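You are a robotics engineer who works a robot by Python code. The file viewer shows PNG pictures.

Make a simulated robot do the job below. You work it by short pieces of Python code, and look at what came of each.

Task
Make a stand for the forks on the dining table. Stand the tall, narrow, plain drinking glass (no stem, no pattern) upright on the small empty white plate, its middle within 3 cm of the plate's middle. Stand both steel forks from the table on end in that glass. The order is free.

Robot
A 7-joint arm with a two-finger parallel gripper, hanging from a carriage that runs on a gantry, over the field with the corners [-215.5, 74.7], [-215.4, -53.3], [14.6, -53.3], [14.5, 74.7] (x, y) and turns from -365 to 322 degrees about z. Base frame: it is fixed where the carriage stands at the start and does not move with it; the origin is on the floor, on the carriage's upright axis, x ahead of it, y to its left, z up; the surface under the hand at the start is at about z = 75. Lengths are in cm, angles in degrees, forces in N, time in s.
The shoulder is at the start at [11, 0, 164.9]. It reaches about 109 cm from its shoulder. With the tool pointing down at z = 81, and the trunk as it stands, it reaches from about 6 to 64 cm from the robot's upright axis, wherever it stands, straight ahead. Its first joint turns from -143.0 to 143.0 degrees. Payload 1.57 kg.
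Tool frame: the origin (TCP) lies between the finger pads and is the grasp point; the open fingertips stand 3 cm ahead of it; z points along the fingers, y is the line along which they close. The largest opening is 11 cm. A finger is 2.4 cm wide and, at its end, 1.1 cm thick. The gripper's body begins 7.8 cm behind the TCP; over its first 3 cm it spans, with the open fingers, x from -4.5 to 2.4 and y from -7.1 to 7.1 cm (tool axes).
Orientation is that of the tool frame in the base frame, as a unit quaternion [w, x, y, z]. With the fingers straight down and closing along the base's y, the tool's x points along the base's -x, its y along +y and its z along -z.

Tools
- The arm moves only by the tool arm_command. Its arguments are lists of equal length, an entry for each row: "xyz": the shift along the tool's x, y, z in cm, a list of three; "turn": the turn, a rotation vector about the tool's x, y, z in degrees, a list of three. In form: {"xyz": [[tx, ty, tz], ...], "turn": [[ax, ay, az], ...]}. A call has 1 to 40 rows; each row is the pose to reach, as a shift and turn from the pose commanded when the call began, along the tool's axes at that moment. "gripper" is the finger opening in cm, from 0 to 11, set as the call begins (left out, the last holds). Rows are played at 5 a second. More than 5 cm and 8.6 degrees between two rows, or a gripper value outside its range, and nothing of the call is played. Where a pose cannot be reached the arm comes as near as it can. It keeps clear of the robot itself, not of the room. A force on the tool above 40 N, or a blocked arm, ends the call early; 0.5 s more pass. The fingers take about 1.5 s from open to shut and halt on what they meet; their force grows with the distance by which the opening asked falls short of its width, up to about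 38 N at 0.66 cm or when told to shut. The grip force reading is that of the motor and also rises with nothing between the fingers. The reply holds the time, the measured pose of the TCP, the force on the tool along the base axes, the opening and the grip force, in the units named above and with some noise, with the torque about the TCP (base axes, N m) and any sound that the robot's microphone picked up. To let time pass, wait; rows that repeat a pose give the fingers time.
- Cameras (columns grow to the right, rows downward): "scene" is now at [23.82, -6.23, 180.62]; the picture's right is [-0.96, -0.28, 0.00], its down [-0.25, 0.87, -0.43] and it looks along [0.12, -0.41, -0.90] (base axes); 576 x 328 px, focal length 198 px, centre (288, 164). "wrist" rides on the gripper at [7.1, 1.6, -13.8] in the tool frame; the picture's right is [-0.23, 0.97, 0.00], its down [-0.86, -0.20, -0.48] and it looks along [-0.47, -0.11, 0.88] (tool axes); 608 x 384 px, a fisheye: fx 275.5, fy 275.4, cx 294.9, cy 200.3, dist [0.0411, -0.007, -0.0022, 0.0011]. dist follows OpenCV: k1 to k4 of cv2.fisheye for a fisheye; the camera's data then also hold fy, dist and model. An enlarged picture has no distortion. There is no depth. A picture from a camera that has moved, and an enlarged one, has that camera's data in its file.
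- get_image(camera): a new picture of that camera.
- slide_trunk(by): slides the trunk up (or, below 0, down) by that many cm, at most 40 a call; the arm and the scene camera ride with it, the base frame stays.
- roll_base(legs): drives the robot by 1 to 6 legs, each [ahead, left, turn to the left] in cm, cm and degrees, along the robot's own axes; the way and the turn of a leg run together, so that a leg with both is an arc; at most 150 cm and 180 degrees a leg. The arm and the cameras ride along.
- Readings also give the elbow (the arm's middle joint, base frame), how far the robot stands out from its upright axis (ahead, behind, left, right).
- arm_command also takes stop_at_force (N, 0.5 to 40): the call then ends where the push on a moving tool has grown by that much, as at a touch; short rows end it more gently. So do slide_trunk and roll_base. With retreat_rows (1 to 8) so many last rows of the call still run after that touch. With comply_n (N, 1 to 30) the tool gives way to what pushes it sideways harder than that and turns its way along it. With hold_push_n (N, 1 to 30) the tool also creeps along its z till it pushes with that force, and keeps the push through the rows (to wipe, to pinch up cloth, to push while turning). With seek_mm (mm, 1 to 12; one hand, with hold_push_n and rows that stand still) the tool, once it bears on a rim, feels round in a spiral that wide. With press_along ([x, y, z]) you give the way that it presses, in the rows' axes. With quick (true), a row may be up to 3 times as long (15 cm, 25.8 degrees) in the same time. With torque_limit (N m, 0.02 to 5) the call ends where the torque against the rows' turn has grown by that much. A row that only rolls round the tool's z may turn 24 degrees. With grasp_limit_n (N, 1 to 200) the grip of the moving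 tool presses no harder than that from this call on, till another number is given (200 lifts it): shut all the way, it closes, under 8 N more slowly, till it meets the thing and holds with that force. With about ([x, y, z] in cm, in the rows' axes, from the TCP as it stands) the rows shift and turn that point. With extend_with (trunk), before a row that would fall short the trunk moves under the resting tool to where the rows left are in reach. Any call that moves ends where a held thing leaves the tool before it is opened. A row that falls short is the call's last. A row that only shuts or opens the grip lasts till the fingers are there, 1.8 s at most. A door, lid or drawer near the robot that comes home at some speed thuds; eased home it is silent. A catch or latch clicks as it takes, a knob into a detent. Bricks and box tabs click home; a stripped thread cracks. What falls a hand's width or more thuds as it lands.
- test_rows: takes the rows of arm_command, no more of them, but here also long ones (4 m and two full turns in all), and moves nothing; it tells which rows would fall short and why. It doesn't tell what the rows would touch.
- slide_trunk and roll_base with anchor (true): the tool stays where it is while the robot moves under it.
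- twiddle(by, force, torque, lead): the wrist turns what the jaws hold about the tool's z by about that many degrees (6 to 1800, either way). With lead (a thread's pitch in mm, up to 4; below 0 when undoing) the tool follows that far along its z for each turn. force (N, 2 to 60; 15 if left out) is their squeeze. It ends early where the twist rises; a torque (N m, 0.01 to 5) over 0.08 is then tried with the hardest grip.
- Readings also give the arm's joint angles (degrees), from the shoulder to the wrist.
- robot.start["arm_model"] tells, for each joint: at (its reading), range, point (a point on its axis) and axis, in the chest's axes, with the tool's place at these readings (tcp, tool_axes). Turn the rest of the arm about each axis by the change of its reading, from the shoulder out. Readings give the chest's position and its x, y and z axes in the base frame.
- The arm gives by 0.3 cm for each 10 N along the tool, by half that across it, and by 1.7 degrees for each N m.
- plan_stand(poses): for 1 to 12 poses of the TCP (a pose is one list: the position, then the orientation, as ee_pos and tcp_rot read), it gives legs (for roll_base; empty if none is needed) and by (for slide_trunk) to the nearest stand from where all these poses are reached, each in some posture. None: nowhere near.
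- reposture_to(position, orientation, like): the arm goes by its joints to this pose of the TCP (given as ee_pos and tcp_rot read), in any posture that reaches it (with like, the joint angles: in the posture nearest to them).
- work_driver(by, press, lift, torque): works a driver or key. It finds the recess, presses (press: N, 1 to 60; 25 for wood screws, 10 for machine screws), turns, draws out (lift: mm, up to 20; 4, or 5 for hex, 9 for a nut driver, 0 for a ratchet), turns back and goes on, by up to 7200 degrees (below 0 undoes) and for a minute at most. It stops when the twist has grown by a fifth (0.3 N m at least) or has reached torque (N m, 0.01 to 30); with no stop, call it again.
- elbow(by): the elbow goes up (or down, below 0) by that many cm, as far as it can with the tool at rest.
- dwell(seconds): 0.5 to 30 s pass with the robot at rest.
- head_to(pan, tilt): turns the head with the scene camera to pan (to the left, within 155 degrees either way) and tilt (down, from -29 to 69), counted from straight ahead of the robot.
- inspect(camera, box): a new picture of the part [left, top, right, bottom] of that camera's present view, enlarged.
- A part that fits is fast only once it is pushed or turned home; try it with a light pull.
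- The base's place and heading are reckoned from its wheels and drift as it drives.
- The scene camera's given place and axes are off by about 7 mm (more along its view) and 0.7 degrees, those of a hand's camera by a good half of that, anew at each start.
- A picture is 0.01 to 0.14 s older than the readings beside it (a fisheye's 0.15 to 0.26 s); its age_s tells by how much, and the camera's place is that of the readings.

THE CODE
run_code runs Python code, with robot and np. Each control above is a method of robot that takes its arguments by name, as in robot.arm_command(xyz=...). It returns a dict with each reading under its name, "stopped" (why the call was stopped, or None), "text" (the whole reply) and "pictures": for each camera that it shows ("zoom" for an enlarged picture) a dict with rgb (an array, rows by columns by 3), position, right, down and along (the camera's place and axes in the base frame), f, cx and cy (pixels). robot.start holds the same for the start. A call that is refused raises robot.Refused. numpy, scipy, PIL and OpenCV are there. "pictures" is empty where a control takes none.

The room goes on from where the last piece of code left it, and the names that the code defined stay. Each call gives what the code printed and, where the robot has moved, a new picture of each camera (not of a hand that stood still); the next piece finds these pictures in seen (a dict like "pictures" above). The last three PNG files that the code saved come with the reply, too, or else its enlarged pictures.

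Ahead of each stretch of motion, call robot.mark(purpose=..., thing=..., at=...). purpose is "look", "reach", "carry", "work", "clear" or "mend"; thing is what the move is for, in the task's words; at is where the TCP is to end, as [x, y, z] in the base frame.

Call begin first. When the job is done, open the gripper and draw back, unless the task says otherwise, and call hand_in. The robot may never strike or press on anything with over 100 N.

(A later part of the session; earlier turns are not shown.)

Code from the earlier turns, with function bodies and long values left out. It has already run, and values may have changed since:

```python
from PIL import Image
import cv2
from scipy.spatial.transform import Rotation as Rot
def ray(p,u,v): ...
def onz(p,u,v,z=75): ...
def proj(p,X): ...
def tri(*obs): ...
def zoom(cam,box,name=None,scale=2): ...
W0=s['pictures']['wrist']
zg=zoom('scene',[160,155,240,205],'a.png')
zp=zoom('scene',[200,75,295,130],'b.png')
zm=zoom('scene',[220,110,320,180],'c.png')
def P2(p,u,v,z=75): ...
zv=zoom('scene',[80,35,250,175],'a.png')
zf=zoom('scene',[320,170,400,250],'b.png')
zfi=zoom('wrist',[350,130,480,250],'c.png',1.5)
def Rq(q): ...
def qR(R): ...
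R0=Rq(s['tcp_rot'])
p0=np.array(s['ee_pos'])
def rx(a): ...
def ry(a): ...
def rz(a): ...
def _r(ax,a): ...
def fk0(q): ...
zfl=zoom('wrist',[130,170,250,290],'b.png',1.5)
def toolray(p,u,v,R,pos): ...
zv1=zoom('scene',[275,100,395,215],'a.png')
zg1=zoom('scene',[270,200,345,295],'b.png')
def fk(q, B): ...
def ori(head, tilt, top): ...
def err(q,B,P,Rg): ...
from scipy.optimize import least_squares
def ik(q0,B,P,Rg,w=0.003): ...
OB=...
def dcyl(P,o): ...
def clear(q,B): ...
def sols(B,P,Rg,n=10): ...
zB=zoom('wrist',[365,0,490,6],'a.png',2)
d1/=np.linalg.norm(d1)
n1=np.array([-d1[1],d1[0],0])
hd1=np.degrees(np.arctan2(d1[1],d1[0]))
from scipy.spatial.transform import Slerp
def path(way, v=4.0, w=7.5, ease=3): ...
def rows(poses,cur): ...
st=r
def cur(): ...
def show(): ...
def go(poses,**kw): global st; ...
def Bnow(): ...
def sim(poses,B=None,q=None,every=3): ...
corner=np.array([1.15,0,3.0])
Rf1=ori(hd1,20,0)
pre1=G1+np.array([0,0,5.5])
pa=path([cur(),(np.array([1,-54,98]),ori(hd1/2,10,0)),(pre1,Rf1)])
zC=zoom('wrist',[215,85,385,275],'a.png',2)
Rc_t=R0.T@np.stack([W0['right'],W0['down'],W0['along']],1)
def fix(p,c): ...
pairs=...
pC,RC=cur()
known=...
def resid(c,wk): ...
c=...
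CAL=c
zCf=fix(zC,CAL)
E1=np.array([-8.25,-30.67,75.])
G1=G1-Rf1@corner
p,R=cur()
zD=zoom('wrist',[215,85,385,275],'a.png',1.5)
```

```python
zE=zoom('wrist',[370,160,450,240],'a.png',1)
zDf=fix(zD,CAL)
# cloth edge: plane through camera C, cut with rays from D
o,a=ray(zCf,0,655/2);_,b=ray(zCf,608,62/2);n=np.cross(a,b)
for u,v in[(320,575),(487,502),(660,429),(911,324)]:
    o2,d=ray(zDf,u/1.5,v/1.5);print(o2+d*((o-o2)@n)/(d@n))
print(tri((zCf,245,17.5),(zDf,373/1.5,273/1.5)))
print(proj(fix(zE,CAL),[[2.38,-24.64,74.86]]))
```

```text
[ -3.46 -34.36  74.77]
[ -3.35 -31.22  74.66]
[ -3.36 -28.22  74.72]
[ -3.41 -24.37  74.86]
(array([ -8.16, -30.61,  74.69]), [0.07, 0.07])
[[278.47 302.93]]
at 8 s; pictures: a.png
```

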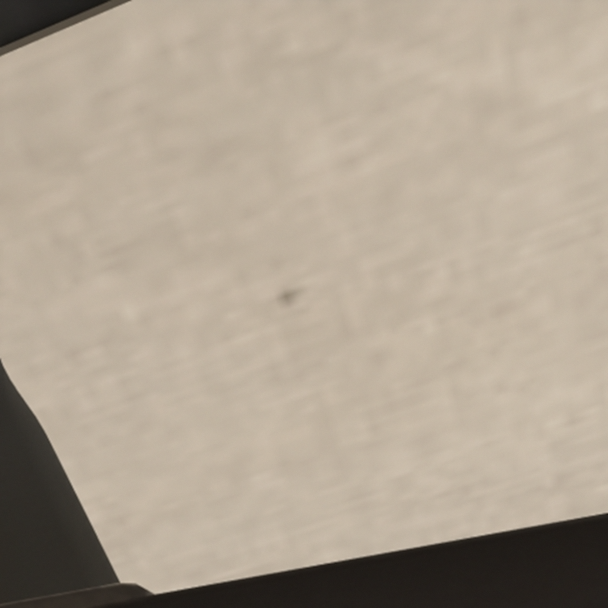

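```python
p,R=cur()
go([(p-np.array([0,0,0.08]),R)]*6,gripper=0)
print(st['text'])
zD2=zoom('wrist',[215,85,385,275],'a.png',1.5)
```

```text
{'stopped': None, 't': 10.3, 'ee_pos': [-5.87, -31.26, 78.15], 'tcp_rot': [0.171, 0.14, 0.975, -0.024], 'force': [-0.5, -0.3, 3.0], 'opening': 1.41, 'grasp_force': 38.2, 'joint angles': [71.5, 17.2, 28.0, -11.5, 68.8, -18.4, -165.2], 'chest position': [-0.1, -0.14, 156.45]}
t: 10.3
ee_pos: [-5.87, -31.26, 78.15]
tcp_rot: [0.171, 0.14, 0.975, -0.024]
force: [-0.5, -0.3, 3.0]
mean force: [-0.17, -0.03, 3.32]
ft_torque: [0.01, 0.01, 0.01]
opening: 1.41
grasp_force: 38.2
joint angles: [71.5, 17.2, 28.0, -11.5, 68.8, -18.4, -165.2]
elbow: [-4.19, -27.33, 122.72]
joints allow a turn about the tool's z of: [350.0, -10.0]
trunk travel left (down, up): [-50.2, 9.3]
robot x, y, heading: [-0.3, 0.42, -0.1]
stands out: [34.6, 19.3, 10.0, 36.5]
chest position: [-0.1, -0.14, 156.45]
chest axes: [[1.0, 0.0, -0.0001], [0.0, 1.0, -0.0001], [0.0001, 0.0001, 1.0]]
head pan, tilt: [-20.1, 45.0]
at 10 s; pictures: scene, wrist, a.png
```

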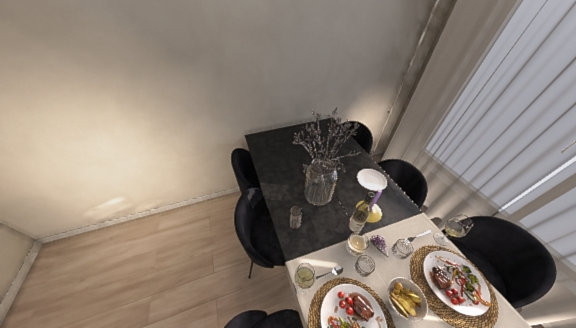

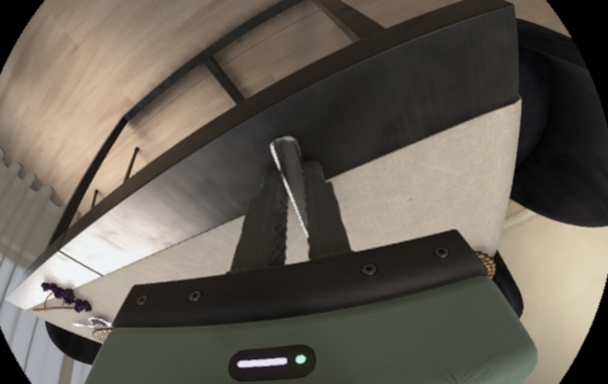

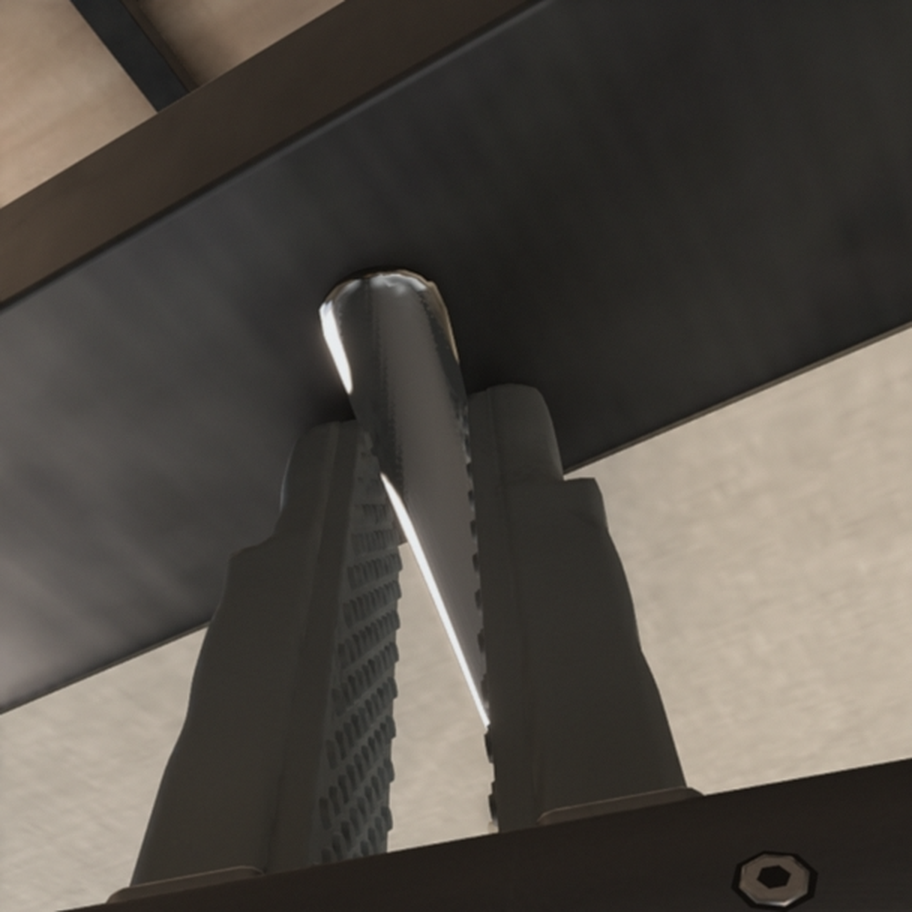

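```python
pG,RG=cur()
tip1=RG.T@(np.array([10.05,-36.05,75.9])-pG);end1=RG.T@(np.array([-8.25,-30.65,75.0])-pG);print(tip1,end1)
GL=np.array([82.5,-27.5,74.9])
Ri=ori(15,60,1)
print('fork dir',Ri@(tip1-end1))
def mix(Ra,Rb,t): return Slerp([0,1],Rot.from_matrix([Ra,Rb]))(t).as_matrix()
Pi=GL+np.array([-3,-0.8,19])-Ri@tip1;print(Pi)
lift=path([cur(),(pG+[0,-0.5,5],RG)],v=2,ease=2)
way=[(pG+[0,-0.5,5],RG),(np.array([2,-44,94]),mix(RG,Ri,.15)),(np.array([25,-50,104]),mix(RG,Ri,.45)),(np.array([55,-40,112]),mix(RG,Ri,.8)),(Pi,Ri)]
pa=path(way,v=4,w=6.5)
q=sim(lift+pa)
print(len(pa),robot.test_rows(**rows(lift+pa,cur()))['text'])
print(np.array([P+R@tip1 for P,R in pa[::3]]))
B=(-0.1,-0.13,0,140)
Rg=ori(10,45,1)
print('glass');q2=sim(path([(Pi+[2,0,-17],Ri),(GL+[0,0,10],Rg),(GL+[-2,-1,17],Rg),(np.array([68,-39,102]),Rg),(np.array([54,-50,105]),Rg)]),B,q)
B=(14.4,-53.2,0,140)
print('plate');q3=sim(path([(np.array([68.5,-103,105]),Rg),(np.array([93,-92,93]),Rg),(np.array([94.5,-91.3,86]),Rg)]),B,q2)
```

```text
[-14.87  -0.12   7.77] [ 3.38 -0.09  2.13]
fork dir [ -4.1   -1.06 -18.63]
[ 80.21 -28.24 110.66]
0 [ -6. -31.  79.] [  71.   17.   29.  -12.   68.  -18. -166.] 0.0 [('wineB', 46.5), ('tumbB', 50.6)]
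3 [ -6. -32.  83.] [  64.   19.   34.  -13.   62.  -19. -167.] 0.0 [('wineB', 46.5), ('tumbB', 50.4)]
6 [ -5. -34.  85.] [  64.   22.   36.  -14.   52.  -18. -159.] 0.0 [('wineB', 47.7), ('tumbB', 49.0)]
9 [ -1. -41.  91.] [  63.   27.   36.  -13.   25.  -18. -124.] 0.0 [('tumbB', 43.8), ('wineB', 47.8)]
12 [  6. -46.  97.] [ 58.  30.  34. -11.  13. -21. -88.] 0.0 [('tumbB', 37.7), ('wineB', 44.4)]
15 [ 16. -49. 101.] [ 57.  31.  29. -10.  14. -24. -58.] 0.0 [('tumbB', 30.8), ('cglass', 37.0)]
18 [ 26. -50. 104.] [ 57.  31.  23. -10.  20. -27. -31.] 0.0 [('tumbB', 25.6), ('cglass', 29.4)]
21 [ 36. -48. 108.] [ 50.  33.  24. -11.  25. -27.  -9.] 0.0 [('tumbB', 24.2), ('cglass', 24.7)]
24 [ 47. -43. 111.] [ 40.  35.  27. -14.  29. -24.   9.] 0.0 [('wineB', 22.1), ('bottle', 22.5)]
27 [ 57. -39. 112.] [ 30.  35.  29. -15.  41. -22.  23.] 0.0 [('bottle', 18.9), ('wineB', 19.8)]
30 [ 68. -34. 112.] [ 20.  34.  27. -15.  59. -20.  33.] 0.0 [('bottle', 17.0), ('wineB', 18.8)]
33 [ 78. -30. 111.] [ 13.  32.  22. -14.  79. -18.  44.] 0.0 [('vase', 19.4), ('bottle', 19.5)]
35 [ 80. -28. 111.] [ 11.  31.  20. -13.  84. -17.  48.] 0.0 [('vase', 18.6), ('bottle', 20.7)]
31 every row is in reach
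[[ 10.24 -37.48  81.43]
 [ 12.41 -45.61  85.97]
 [ 17.06 -54.21  90.79]
 [ 23.41 -59.27  92.98]
 [ 30.79 -61.56  94.13]
 [ 38.02 -59.79  95.22]
 [ 45.94 -54.16  96.44]
 [ 54.54 -46.85  96.49]
 [ 64.33 -39.83  95.61]
 [ 74.4  -32.23  94.61]
 [ 79.5  -28.3   93.9 ]]
glass
0 [ 82. -28.  93.] [ 14.  29.  16. -11.  86. -17.  54.] 0.0 [('wineB', 9.9), ('vase', 14.7)]
3 [ 82. -28.  85.] [ 21.  26.   7.  -7.  71. -12.  80.] 0.0 [('wineB', 7.6), ('vase', 14.6)]
6 [ 79. -30.  95.] [ 13.  35.  19. -15.  64. -11.  64.] 0.0 [('wineB', 12.6), ('vase', 16.5)]
9 [ 71. -37. 101.] [  1.  37.  36. -11.  32. -17.  77.] 0.7 [('bottle', 10.9), ('wineB', 14.4)]
10 [ 68. -39. 102.] [  4.  37.  36. -10.  30. -19.  77.] 1.33 [('bottle', 9.1), ('wineB', 15.8)]
11 [ 65. -42. 103.] [  8.  37.  36. -10.  28. -21.  77.] 1.71 [('bottle', 8.4), ('cglass', 14.8)]
12 [ 62. -44. 104.] [ 11.  37.  36.  -9.  27. -22.  76.] 1.84 [('bottle', 9.0), ('cglass', 14.4)]
13 [ 59. -46. 105.] [ 15.  37.  36.  -8.  26. -24.  75.] 1.72 [('bottle', 10.3), ('cglass', 14.6)]
14 [ 56. -48. 105.] [ 17.  37.  36.  -8.  25. -25.  73.] 1.45 [('bottle', 10.7), ('cglass', 15.0)]
15 [ 55. -49. 105.] [ 19.  37.  36.  -8.  25. -25.  72.] 1.18 [('bottle', 11.3), ('cglass', 15.2)]
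16 [ 54. -50. 105.] [ 20.  37.  36.  -8.  25. -25.  72.] 1.02 [('bottle', 11.7), ('cglass', 15.2)]
plate
0 [  69. -103.  105.] [ 19.  37.  36.  -8.  25. -25.  72.] 1.06 [('wineA', 15.3), ('candle', 25.1)]
1 [  71. -102.  105.] [ 17.  37.  36.  -8.  26. -25.  74.] 1.0 [('wineA', 16.3), ('candle', 23.7)]
2 [  74. -101.  105.] [ 14.  37.  36.  -8.  26. -24.  75.] 0.78 [('wineA', 17.6), ('candle', 21.6)]
3 [ 77. -99. 104.] [ 11.  37.  36.  -9.  27. -22.  76.] 0.25 [('candle', 18.9), ('wineA', 19.0)]
6 [ 87. -95. 100.] [ 11.  33.  28.  -8.  43. -19.  81.] 0.0 [('candle', 13.3), ('wineA', 23.0)]
9 [ 94. -92.  92.] [ 28.  26.   9.  -4.  54. -17.  94.] 0.01 [('candle', 12.7), ('bottle', 18.4)]
10 [ 94. -91.  89.] [ 39.  24.   1.  -1.  49. -16. 102.] 0.59 [('candle', 12.4), ('bottle', 16.9)]
11 [ 94. -91.  87.] [ 39.  24.   1.  -1.  50. -15. 101.] 1.35 [('candle', 11.3), ('bottle', 15.9)]
12 [ 95. -91.  86.] [ 39.  23.   1.  -1.  50. -15. 100.] 1.73 [('candle', 10.8), ('bottle', 15.5)]
at 10 s; pictures: scene, wrist
```

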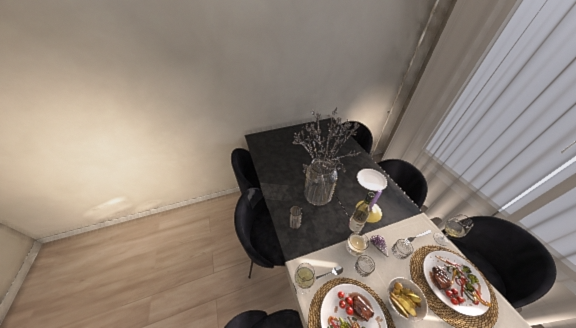

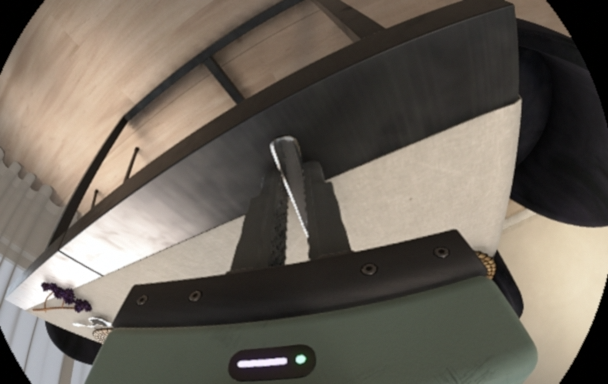

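```python
robot.mark(purpose='carry',thing='first steel fork',at=[82.3,-27.6,93.5])
go(lift)
zD3=zoom('wrist',[215,85,385,275],'a.png',1.5)
```

```text
{'stopped': None, 't': 11.8, 'ee_pos': [-5.8, -31.66, 83.24], 'tcp_rot': [0.17, 0.14, 0.975, -0.024], 'force': [0.9, 0.3, 0.3], 'opening': 1.41, 'grasp_force': 38.4, 'joint angles': [63.8, 19.8, 35.3, -13.7, 60.3, -18.6, -167.0], 'chest position': [-0.1, -0.13, 156.45]}
at 12 s; pictures: scene, wrist, a.png
```

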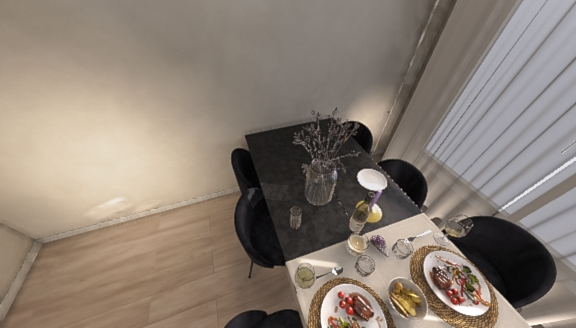

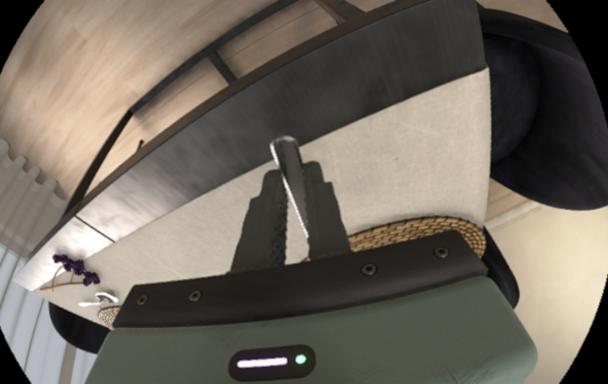

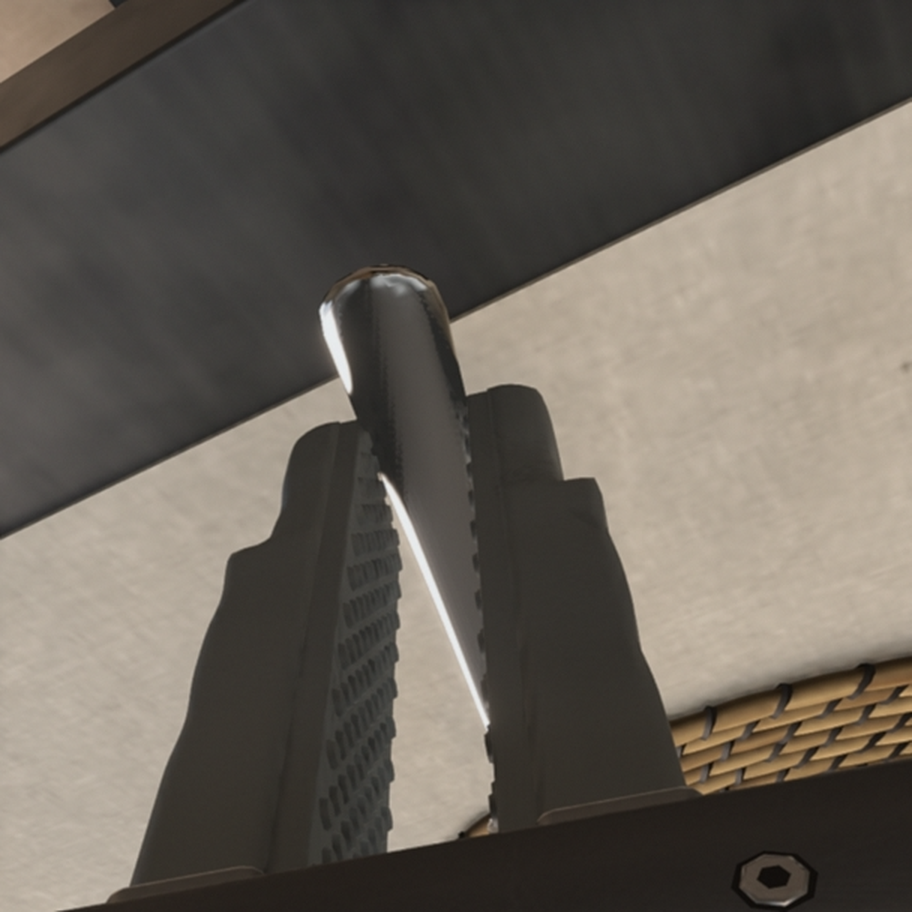

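```python
Pi=GL+np.array([-9.5,-3.5,19.5])-Ri@tip1
way=[cur(),(np.array([2,-44,95]),mix(RG,Ri,.15)),(np.array([24,-50,105]),mix(RG,Ri,.48)),(np.array([52,-40,112]),mix(RG,Ri,.82)),(Pi,Ri)]
pa=path(way,v=4,w=6.5)
t=robot.test_rows(**rows(pa,cur()))['text'];print(t)
if t=='every row is in reach':
    go(pa)
    zG=zoom('wrist',[205,110,375,290],'a.png',2)
```

```text
every row is in reach
{'stopped': None, 't': 18.4, 'ee_pos': [73.47, -30.67, 111.48], 'tcp_rot': [-0.062, 0.857, 0.115, 0.499], 'force': [-0.4, 0.8, 0.2], 'opening': 1.41, 'grasp_force': 37.7, 'joint angles': [6.4, 32.9, 31.2, -14.6, 70.9, -18.8, 42.3], 'chest position': [-0.09, -0.02, 156.47]}
at 18 s; pictures: scene, wrist, a.png
```

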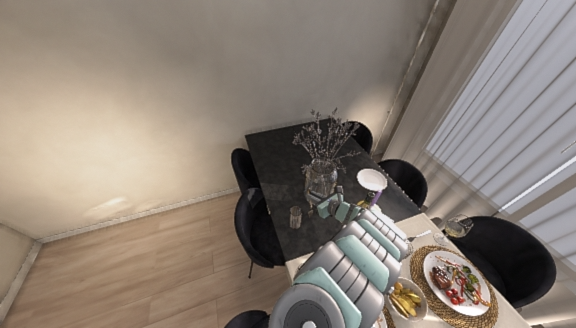

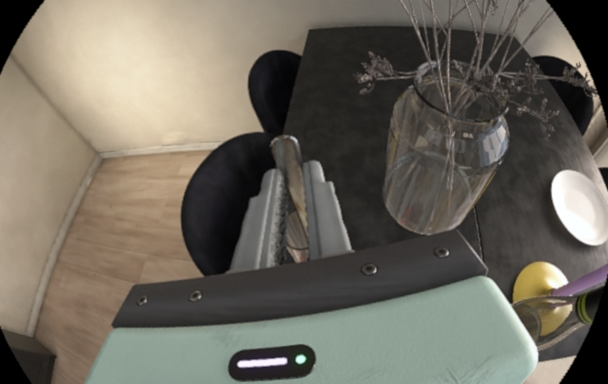

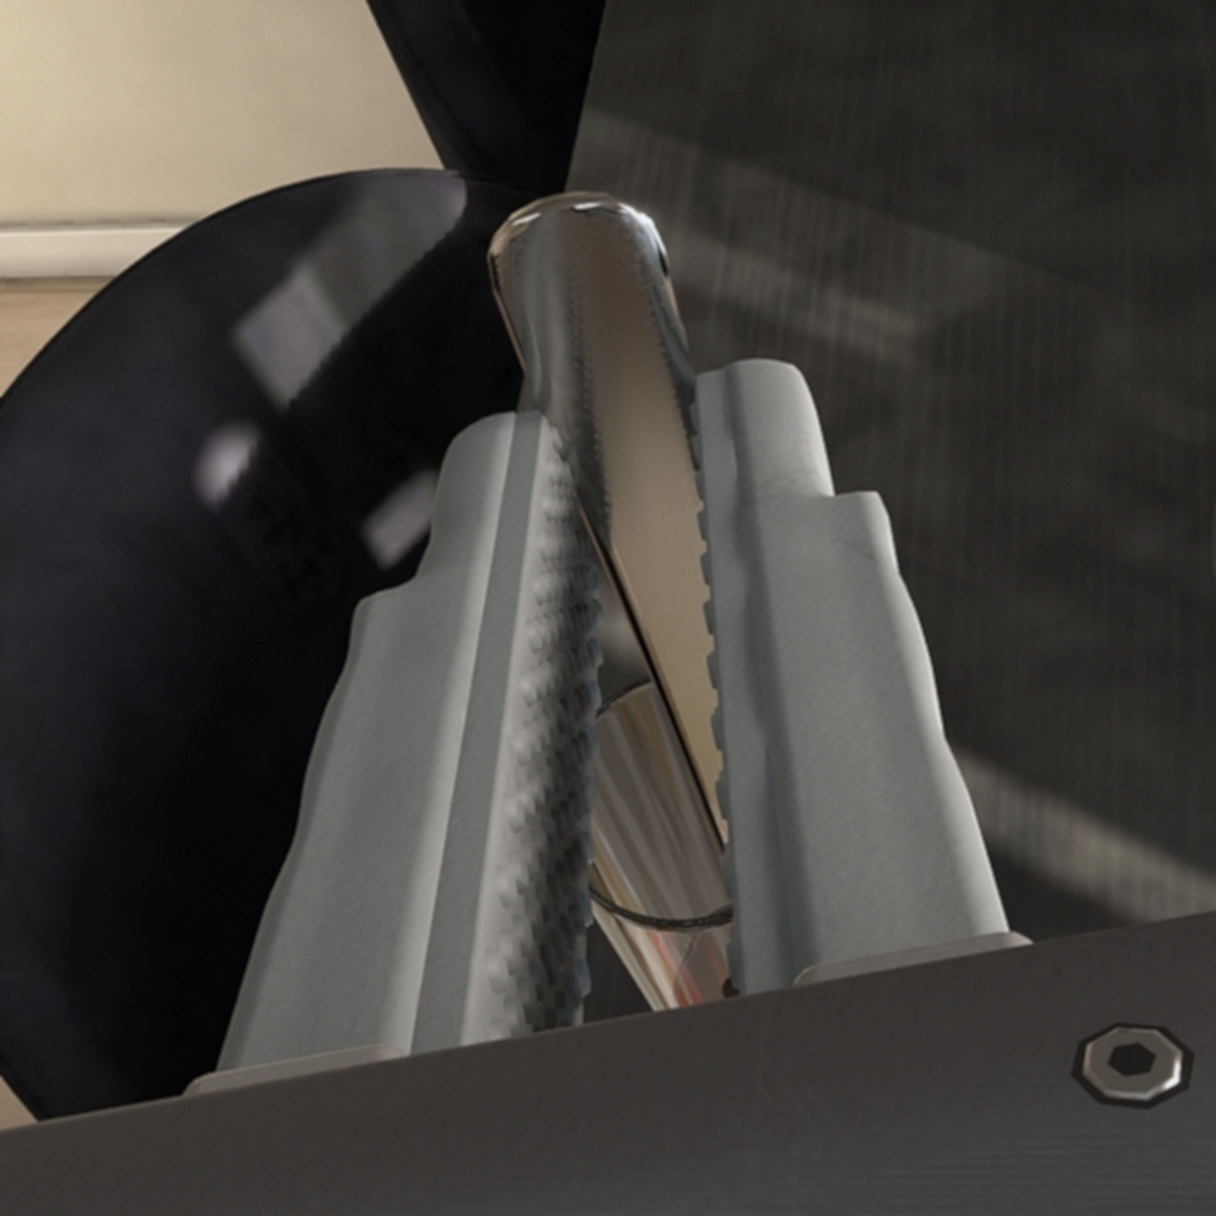

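```python
zH=zoom('scene',[280,190,350,240],'a.png',2)
zI=zoom('wrist',[520,160,608,260],'b.png',1.5)
zJ=zoom('wrist',[500,240,608,360],'c.png',1.5)
pH,RH=cur()
```

```text
at 18 s; pictures: a.png, b.png, c.png
```

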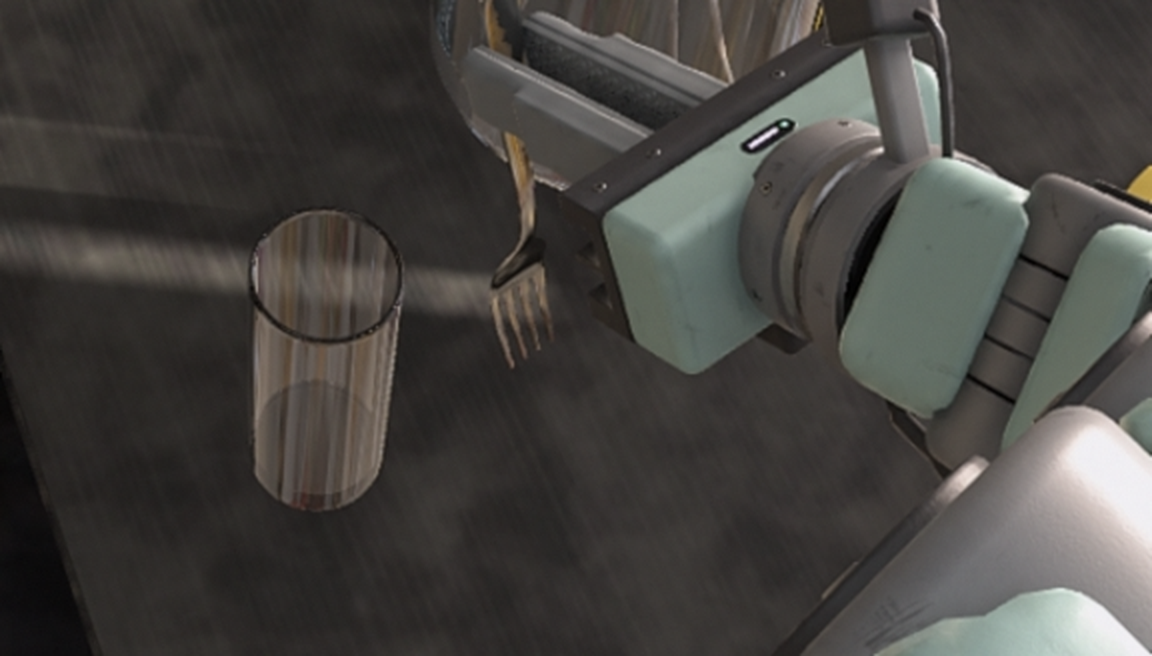

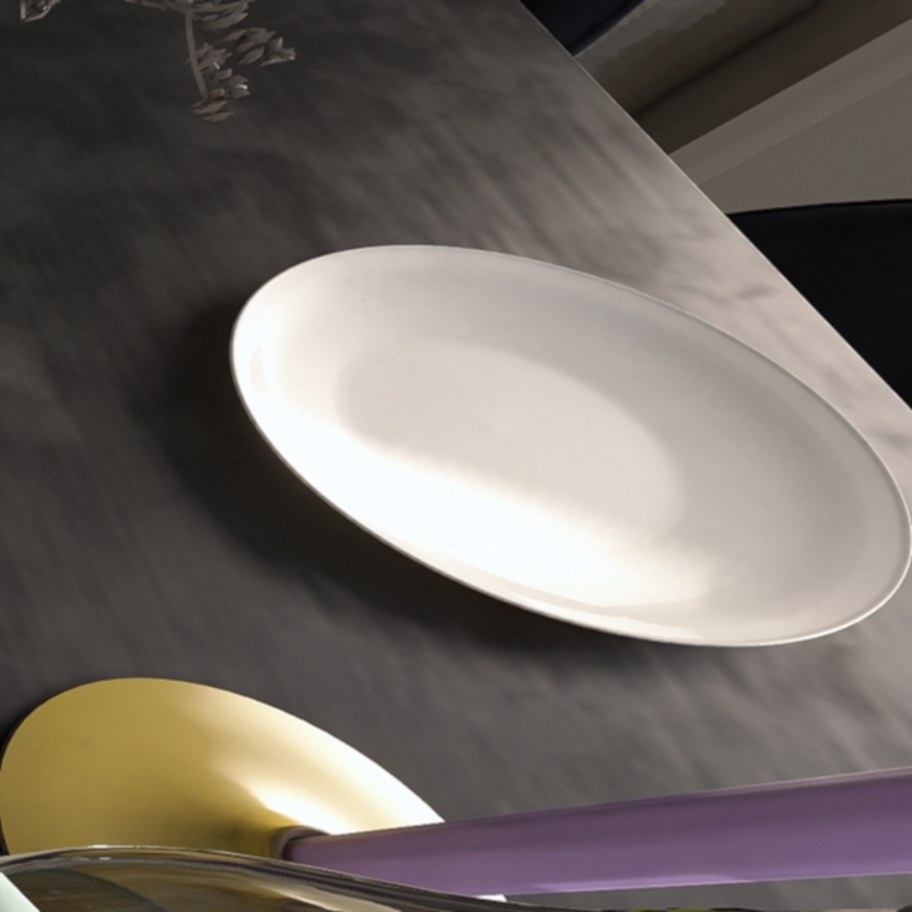

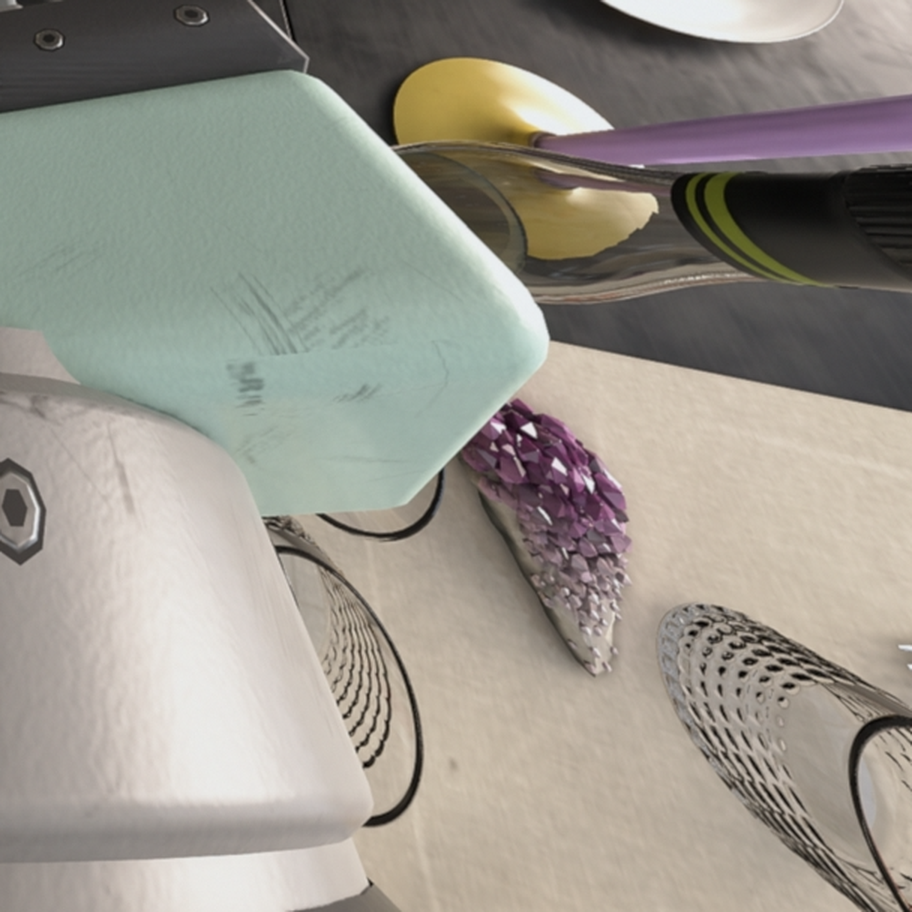

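```python
def fixs(p,c):
    A=np.stack([p['right'],p['down'],p['along']],1);o=dict(p);o['position']=p['position']+A@c[:3]
    o['right'],o['down'],o['along']=(A@Rot.from_rotvec(c[3:6],degrees=True).as_matrix()).T;return o
def isw(p): return p['rgb'].shape[1]==608
def F(p,cs,cw): return fix(p,cw) if isw(p) else fixs(p,cs)
def circ(p,sc,pts,cx,cy,z,r): return [np.hypot(*(onz(p,u/sc,v/sc,z)[:2]-[cx,cy]))-r for u,v in pts]
rimobs=[(zG,2,[(598,712),(625,692),(650,682),(592,897),(620,915),(660,927),(700,928),(730,922)]),(zH,2,[(249,275),(265,232),(326,208),(385,231),(404,272),(385,320),(325,343),(270,321)]),(zg,2,[(327,290),(360,220),(430,193),(485,215),(501,257),(470,320),(390,352),(345,330)])]
baseobs=[(zH,2,[(317,513),(275,497),(360,497)]),(zg,2,[(560,467),(610,450),(638,415)])]
plobs=[(zI,1.5,[(230,355),(280,272),(400,245),(600,277),(800,380),(911,530),(860,620),(730,646),(550,617),(350,520),(260,430)]),(zp,2,[(129,270),(320,129),(477,240),(290,389),(200,162),(430,160),(180,357)]),(zv1,2,[(703,438),(772,391),(873,470),(810,517)])]
feats=[[(p,u/2,v/2) for p,u,v in pr] for pr in pairs]
feats[1].append((zf,585/2,461/2))
feats+=[[(zJ,452/1.5,765/1.5),(zg1,546,250),(zm,347.5,213)],[(zJ,597/1.5,676/1.5),(zg1,566.5,196.5),(zm,328.5,152.5)]]
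kn=known+[(zH,242,22.5,pH+RH@[1.15,-0.7,3]),(zH,262,9,pH+RH@[1.15,0.7,3])]
piv=np.array([0.8,-0.1,2.85])
def tipf(x): return piv+_r(1,x[0])@(tip1-piv)+[0,x[1],0]
def res2(x):
    cs,cw,g,pl,ft=x[:6],x[6:12],x[12:17],x[17:21],x[21:23]
    out=[cs[:3]/0.7*.07,cs[3:]/0.5*.07,cw[:3]/0.3*.07,cw[3:]/0.35*.07]
    for p,sc,pts in rimobs: out.append(np.array(circ(F(p,cs,cw),sc,pts,*g[:4]))*.6)
    for p,sc,pts in baseobs: out.append(np.array(circ(F(p,cs,cw),sc,pts,g[0],g[1],75,g[4]))*.6)
    for p,sc,pts in plobs: out.append(np.array(circ(F(p,cs,cw),sc,pts,*pl))*.3)
    for f in feats:
        ob=[(F(p,cs,cw),u,v) for p,u,v in f];X,_=tri(*ob)
        for p,u,v in ob:
            o,d=ray(p,u,v);out.append(np.cross(X-o,d)*.7)
    for p,u,v,X in kn+[(zH,533/2,353/2,pH+RH@tipf(ft))]:
        o,d=ray(F(p,cs,cw),u,v);out.append(np.cross(X-o,d))
    return np.concatenate(out)
x0=np.r_[np.zeros(6),CAL,82.5,-27.5,89.5,3.2,2.9,94.5,-91,77.5,10,0,0]
rr=least_squares(res2,x0);x=rr.x
print(x[:6],x[6:12],'\nglass',x[12:17],'\nplate',x[17:21],'\nsag',x[21:],np.abs(rr.fun).max(),rr.fun.std())
CS,CW=x[:6],x[6:12];tipn=tipf(x[21:]);print(tipn,pH+RH@tipn)
Wn=F(seen['wrist'],CS,CW)
def Fs(p): return F(p,CS,CW)
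print('left low twig',tri((Wn,357,84),(Fs(zv1),393/2,420/2),(Fs(zv),545/2,495/2)))
print('right low twig',tri((Fs(zI),215/1.5,118/1.5),(Fs(zv1),635/2,413/2),(Fs(zv),718/2,343/2)))
for n,a,b in [('right mid',(698,206),(722,299)),('left tip',(312,396),(341,247)),('r top',(532,58),(702,120))]:
    print(n,tri((Fs(zv),a[0]/2,a[1]/2),(Fs(zv1),b[0]/2,b[1]/2)))
print('bottle',tri((Fs(zp),184,202.5),(Fs(zv1),783/2,538/2)),'flame',tri((Fs(zp),204,119),(Fs(zv1),849/2,490/2)))
print('candle foot',tri((Fs(zp),510/2,545/2),(Fs(zI),320/1.5,865/1.5)),'bottle ring',tri((Fs(zp),402/2,495/2),(Fs(zJ),770/1.5,228/1.5)))
```

```text
[-0.44  0.56 -0.06 -0.35 -0.06 -0.67] [0.42 0.13 0.02 0.02 0.1  0.11] 
glass [ 81.84 -26.23  89.38   3.19   3.25] 
plate [ 95.06 -89.72  76.21  10.05] 
sag [0.45 0.22] 0.18714193075091856 0.03734142942728081
[-14.83   0.1    7.89] [ 73.07 -31.03  94.69]
left low twig (array([ 92.56, -33.86, 105.48]), [0.4, 0.2, 0.21])
right low twig (array([ 86.14, -55.62, 104.76]), [0.14, 0.15, 0.14])
right mid (array([ 93.05, -68.3 , 109.64]), [0.04, 0.04])
left tip (array([ 92.2 , -27.76, 127.72]), [0.02, 0.02])
r top (array([100.03, -65.69, 126.23]), [0.02, 0.02])
bottle (array([ 69.05, -59.19, 105.91]), [0.02, 0.02]) flame (array([ 73.61, -71.21, 101.88]), [0.0, 0.0])
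candle foot (array([ 74.74, -72.73,  77.95]), [0.03, 0.03]) bottle ring (array([ 68.68, -58.72, 101.11]), [0.1, 0.1])
at 18 s; pictures: none, as the robot has not moved
```

```python
GL=np.array([81.84,-26.23,75.0]);PL=np.array([95.0,-89.7,75.5])
OB.update(bottle=(69,-59,3.8,106),candle=(74.2,-72,1.8,102),vase=(98.5,-49,10,102),wineB=(50.5,-18,4.6,97),twig=(89,-54,4,107),twig2=(94,-35,3,109),twig3=(94,-66,4,112))
h15=np.array([np.cos(np.radians(15)),np.sin(np.radians(15)),0])
Pi=GL-1.2*h15+[0,0,19.5]-Ri@tipn
pa=path([cur(),(Pi,Ri)],v=2.5,ease=2)
q=sim(pa,every=10);print(clear(q,(0,0,0,139)))
robot.mark(purpose='carry',thing='first steel fork',at=(Pi-[0,0,18]).round(1).tolist())
go(pa)
p,R=cur();print(p+R@tipn)
zK=zoom('scene',[270,180,340,235])
def overlay(p,name,pts=(),circles=(),scale=2):
    im=cv2.resize(np.ascontiguousarray(p['rgb']),None,fx=scale,fy=scale,interpolation=cv2.INTER_CUBIC);pf=Fs(p)
    for X in pts:
        u,v=proj(pf,X)[0]*scale;cv2.circle(im,(int(u),int(v)),3,(255,0,0),-1)
    for cx,cy,z,r in circles:
        a=np.linspace(0,2*np.pi,25)
        for u,v in proj(pf,np.stack([cx+r*np.cos(a),cy+r*np.sin(a),a*0+z],1))*scale: cv2.circle(im,(int(u),int(v)),2,(0,255,0),-1)
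    Image.fromarray(im).save(name)
overlay(zK,'a.png',[p+R@tipn],[(*GL[:2],89.38,3.2)])
```

```text
0 [ 74. -30. 111.] [  6.  33.  31. -14.  72. -19.  43.] 0.0 [('twig2', 15.1), ('bottle', 17.3)]
5 [ 81. -26. 111.] [  4.  31.  24. -12.  83. -17.  50.] 0.0 [('twig2', 10.2), ('vase', 18.2)]
[('wineB', 9.5), ('twig2', 9.9)]
{'stopped': None, 't': 20.0, 'ee_pos': [81.3, -26.31, 111.08], 'tcp_rot': [-0.067, 0.86, 0.111, 0.494], 'force': [0.3, -0.1, 0.0], 'opening': 1.41, 'grasp_force': 38.9, 'joint angles': [-0.6, 29.9, 26.4, -10.9, 80.9, -18.1, 55.6], 'chest position': [0.02, 0.08, 156.43]}
[ 80.68 -26.48  94.29]
at 20 s; pictures: scene, wrist, a.png
```

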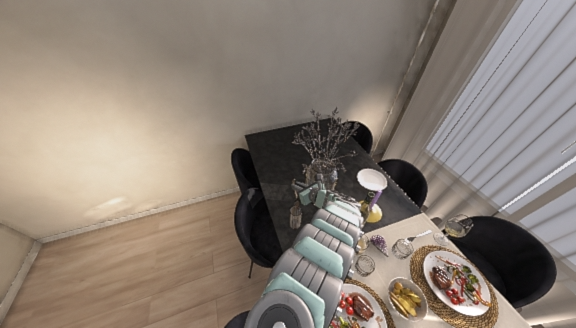

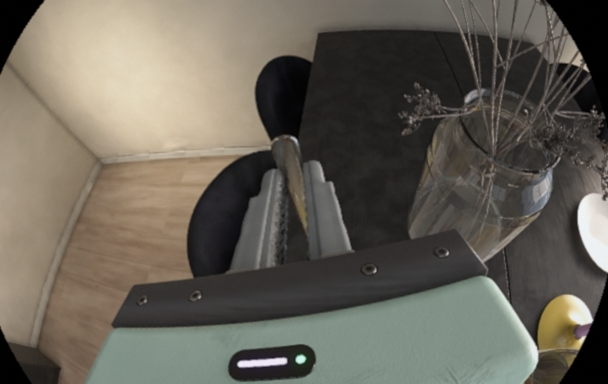

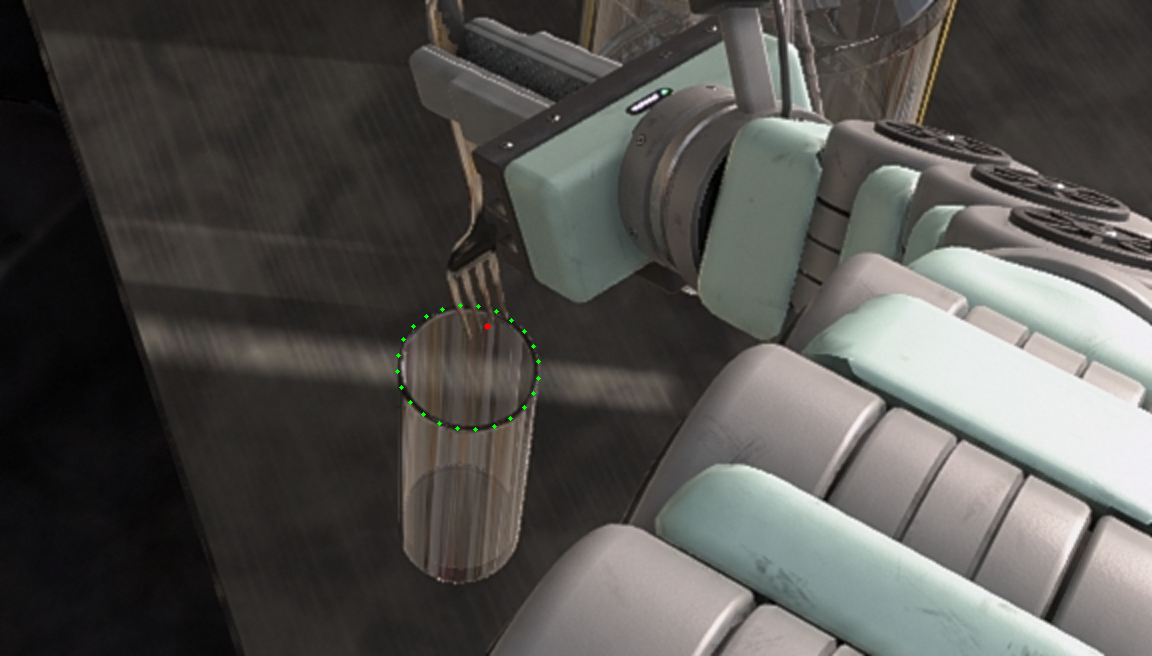

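```python
st=robot.slide_trunk(by=-17,stop_at_force=3);show()
p,R=cur();print(p+R@tipn)
Sx=robot.get_image(camera='scene')['pictures']['scene']
def zat(cam,X,w,name=None,scale=2):
    P=robot.get_image(camera=cam)['pictures'][cam];u,v=proj(Fs(P),X)[0];H,W=P['rgb'].shape[:2];h=w if cam=='wrist' else w*0.57
    return zoom(cam,[int(max(0,u-w/2)),int(max(0,v-h/2)),int(min(W,u+w/2)),int(min(H,v+h/2))],name,scale)
zL=zat('scene',GL+[0,0,11],96)
overlay(zL,'a.png',[p+R@tipn],[(*GL[:2],89.38,3.2)])
zM=zoom('wrist',[205,110,385,300]);overlay(zM,'b.png',[],[(*GL[:2],89.38,3.2)],1.5)
```

```text
{'stopped': None, 't': 31.5, 'ee_pos': [81.25, -26.41, 94.1], 'tcp_rot': [-0.066, 0.86, 0.112, 0.494], 'force': [-0.1, -0.2, -0.3], 'opening': 1.41, 'grasp_force': 38.0, 'joint angles': [-0.2, 29.9, 26.2, -11.0, 81.0, -18.0, 55.2], 'chest position': [-0.02, -0.01, 139.49]}
[ 80.64 -26.63  77.31]
at 31 s; pictures: scene, wrist, a.png, b.png
```

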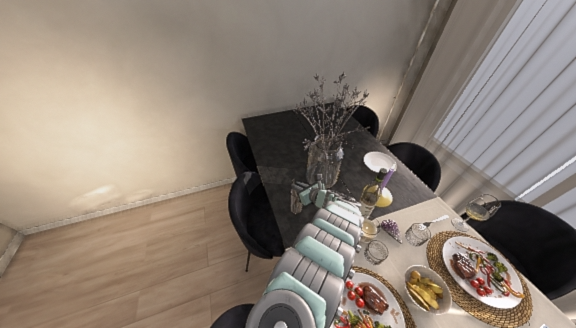

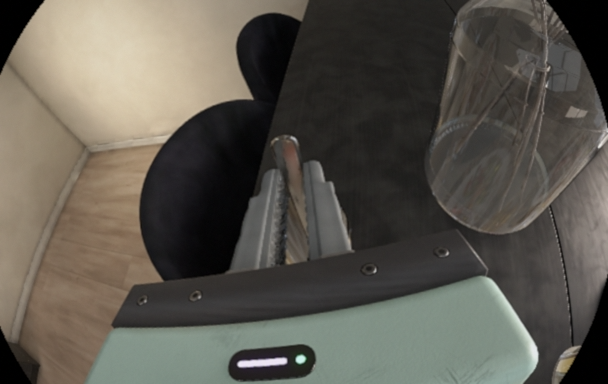

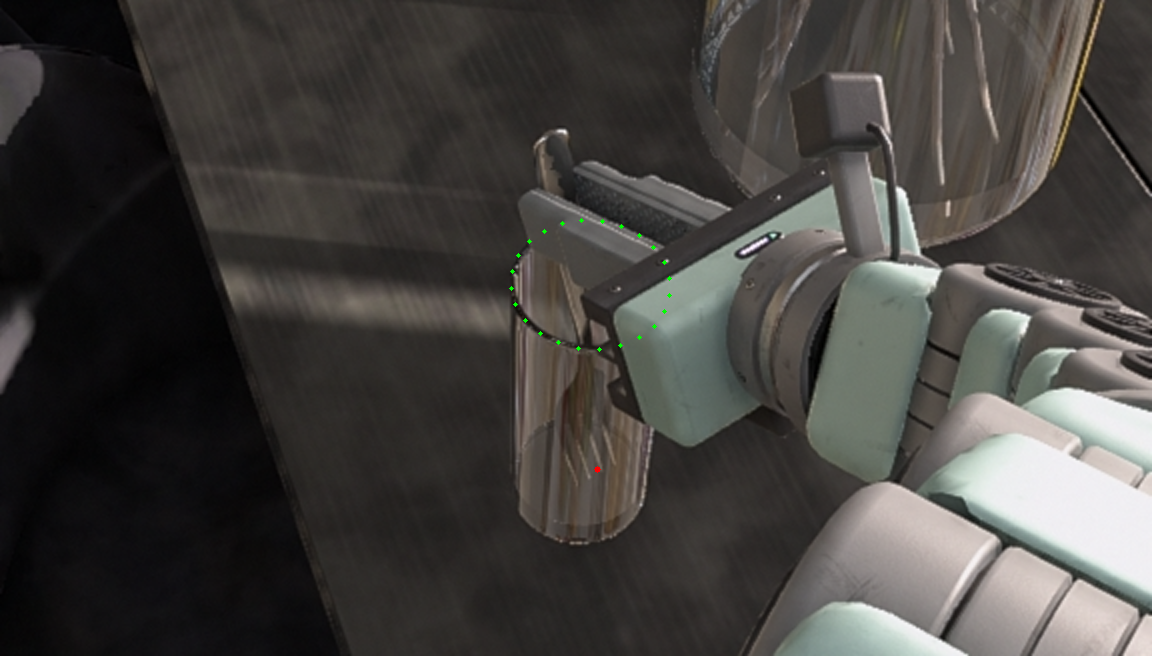

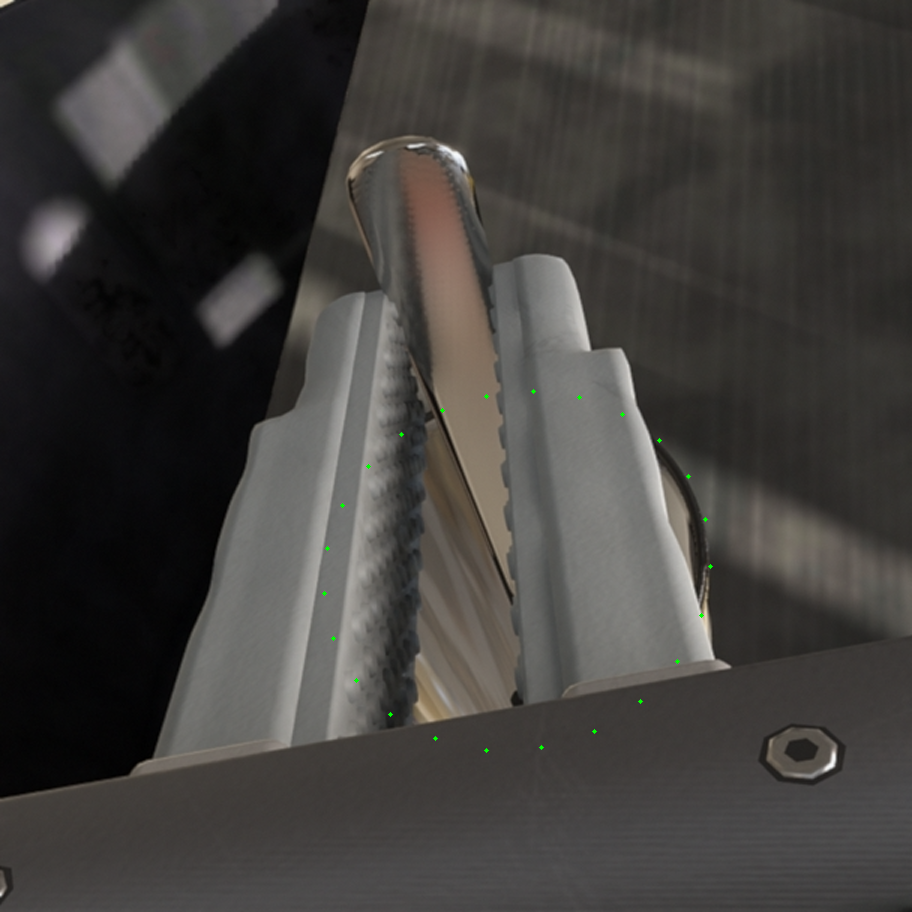

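```python
p,R=cur()
go([(p-np.array([0,0,0.2*i]),R) for i in range(1,8)],stop_at_force=2.0)
p,R=cur();print(p+R@tipn)
robot.mark(purpose='clear',thing='first steel fork',at=p.round(1).tolist())
go([(p,R)],gripper=10.5)
zL=zat('scene',GL+[0,0,11],96)
overlay(zL,'a.png',[],[(*GL[:2],89.38,3.2)])
zM=zoom('wrist',[190,90,400,300]);overlay(zM,'b.png',[],[(*GL[:2],89.38,3.2)],1.5)
```

```text
{'stopped': "stopped in row 7: the force on the tool changed by as much as was asked; the commanded pose now lies on the row's line, as far along as the tool got", 't': 33.5, 'ee_pos': [81.38, -26.41, 93.09], 'tcp_rot': [-0.066, 0.86, 0.112, 0.494], 'force': [0.4, 1.2, -1.2], 'opening': 1.41, 'grasp_force': 38.2, 'joint angles': [0.2, 29.1, 25.4, -10.5, 83.1, -18.2, 55.6], 'chest position': [-0.01, -0.01, 139.49]}
[ 80.77 -26.63  76.3 ]
{'stopped': None, 't': 35.2, 'ee_pos': [81.37, -26.4, 93.08], 'tcp_rot': [-0.067, 0.86, 0.112, 0.494], 'force': [0.0, -0.7, -0.4], 'opening': 10.48, 'grasp_force': 0.1, 'joint angles': [0.2, 29.1, 25.4, -10.5, 83.1, -18.2, 55.6], 'chest position': [-0.01, -0.01, 139.49]}
at 35 s; pictures: scene, wrist, a.png, b.png
```

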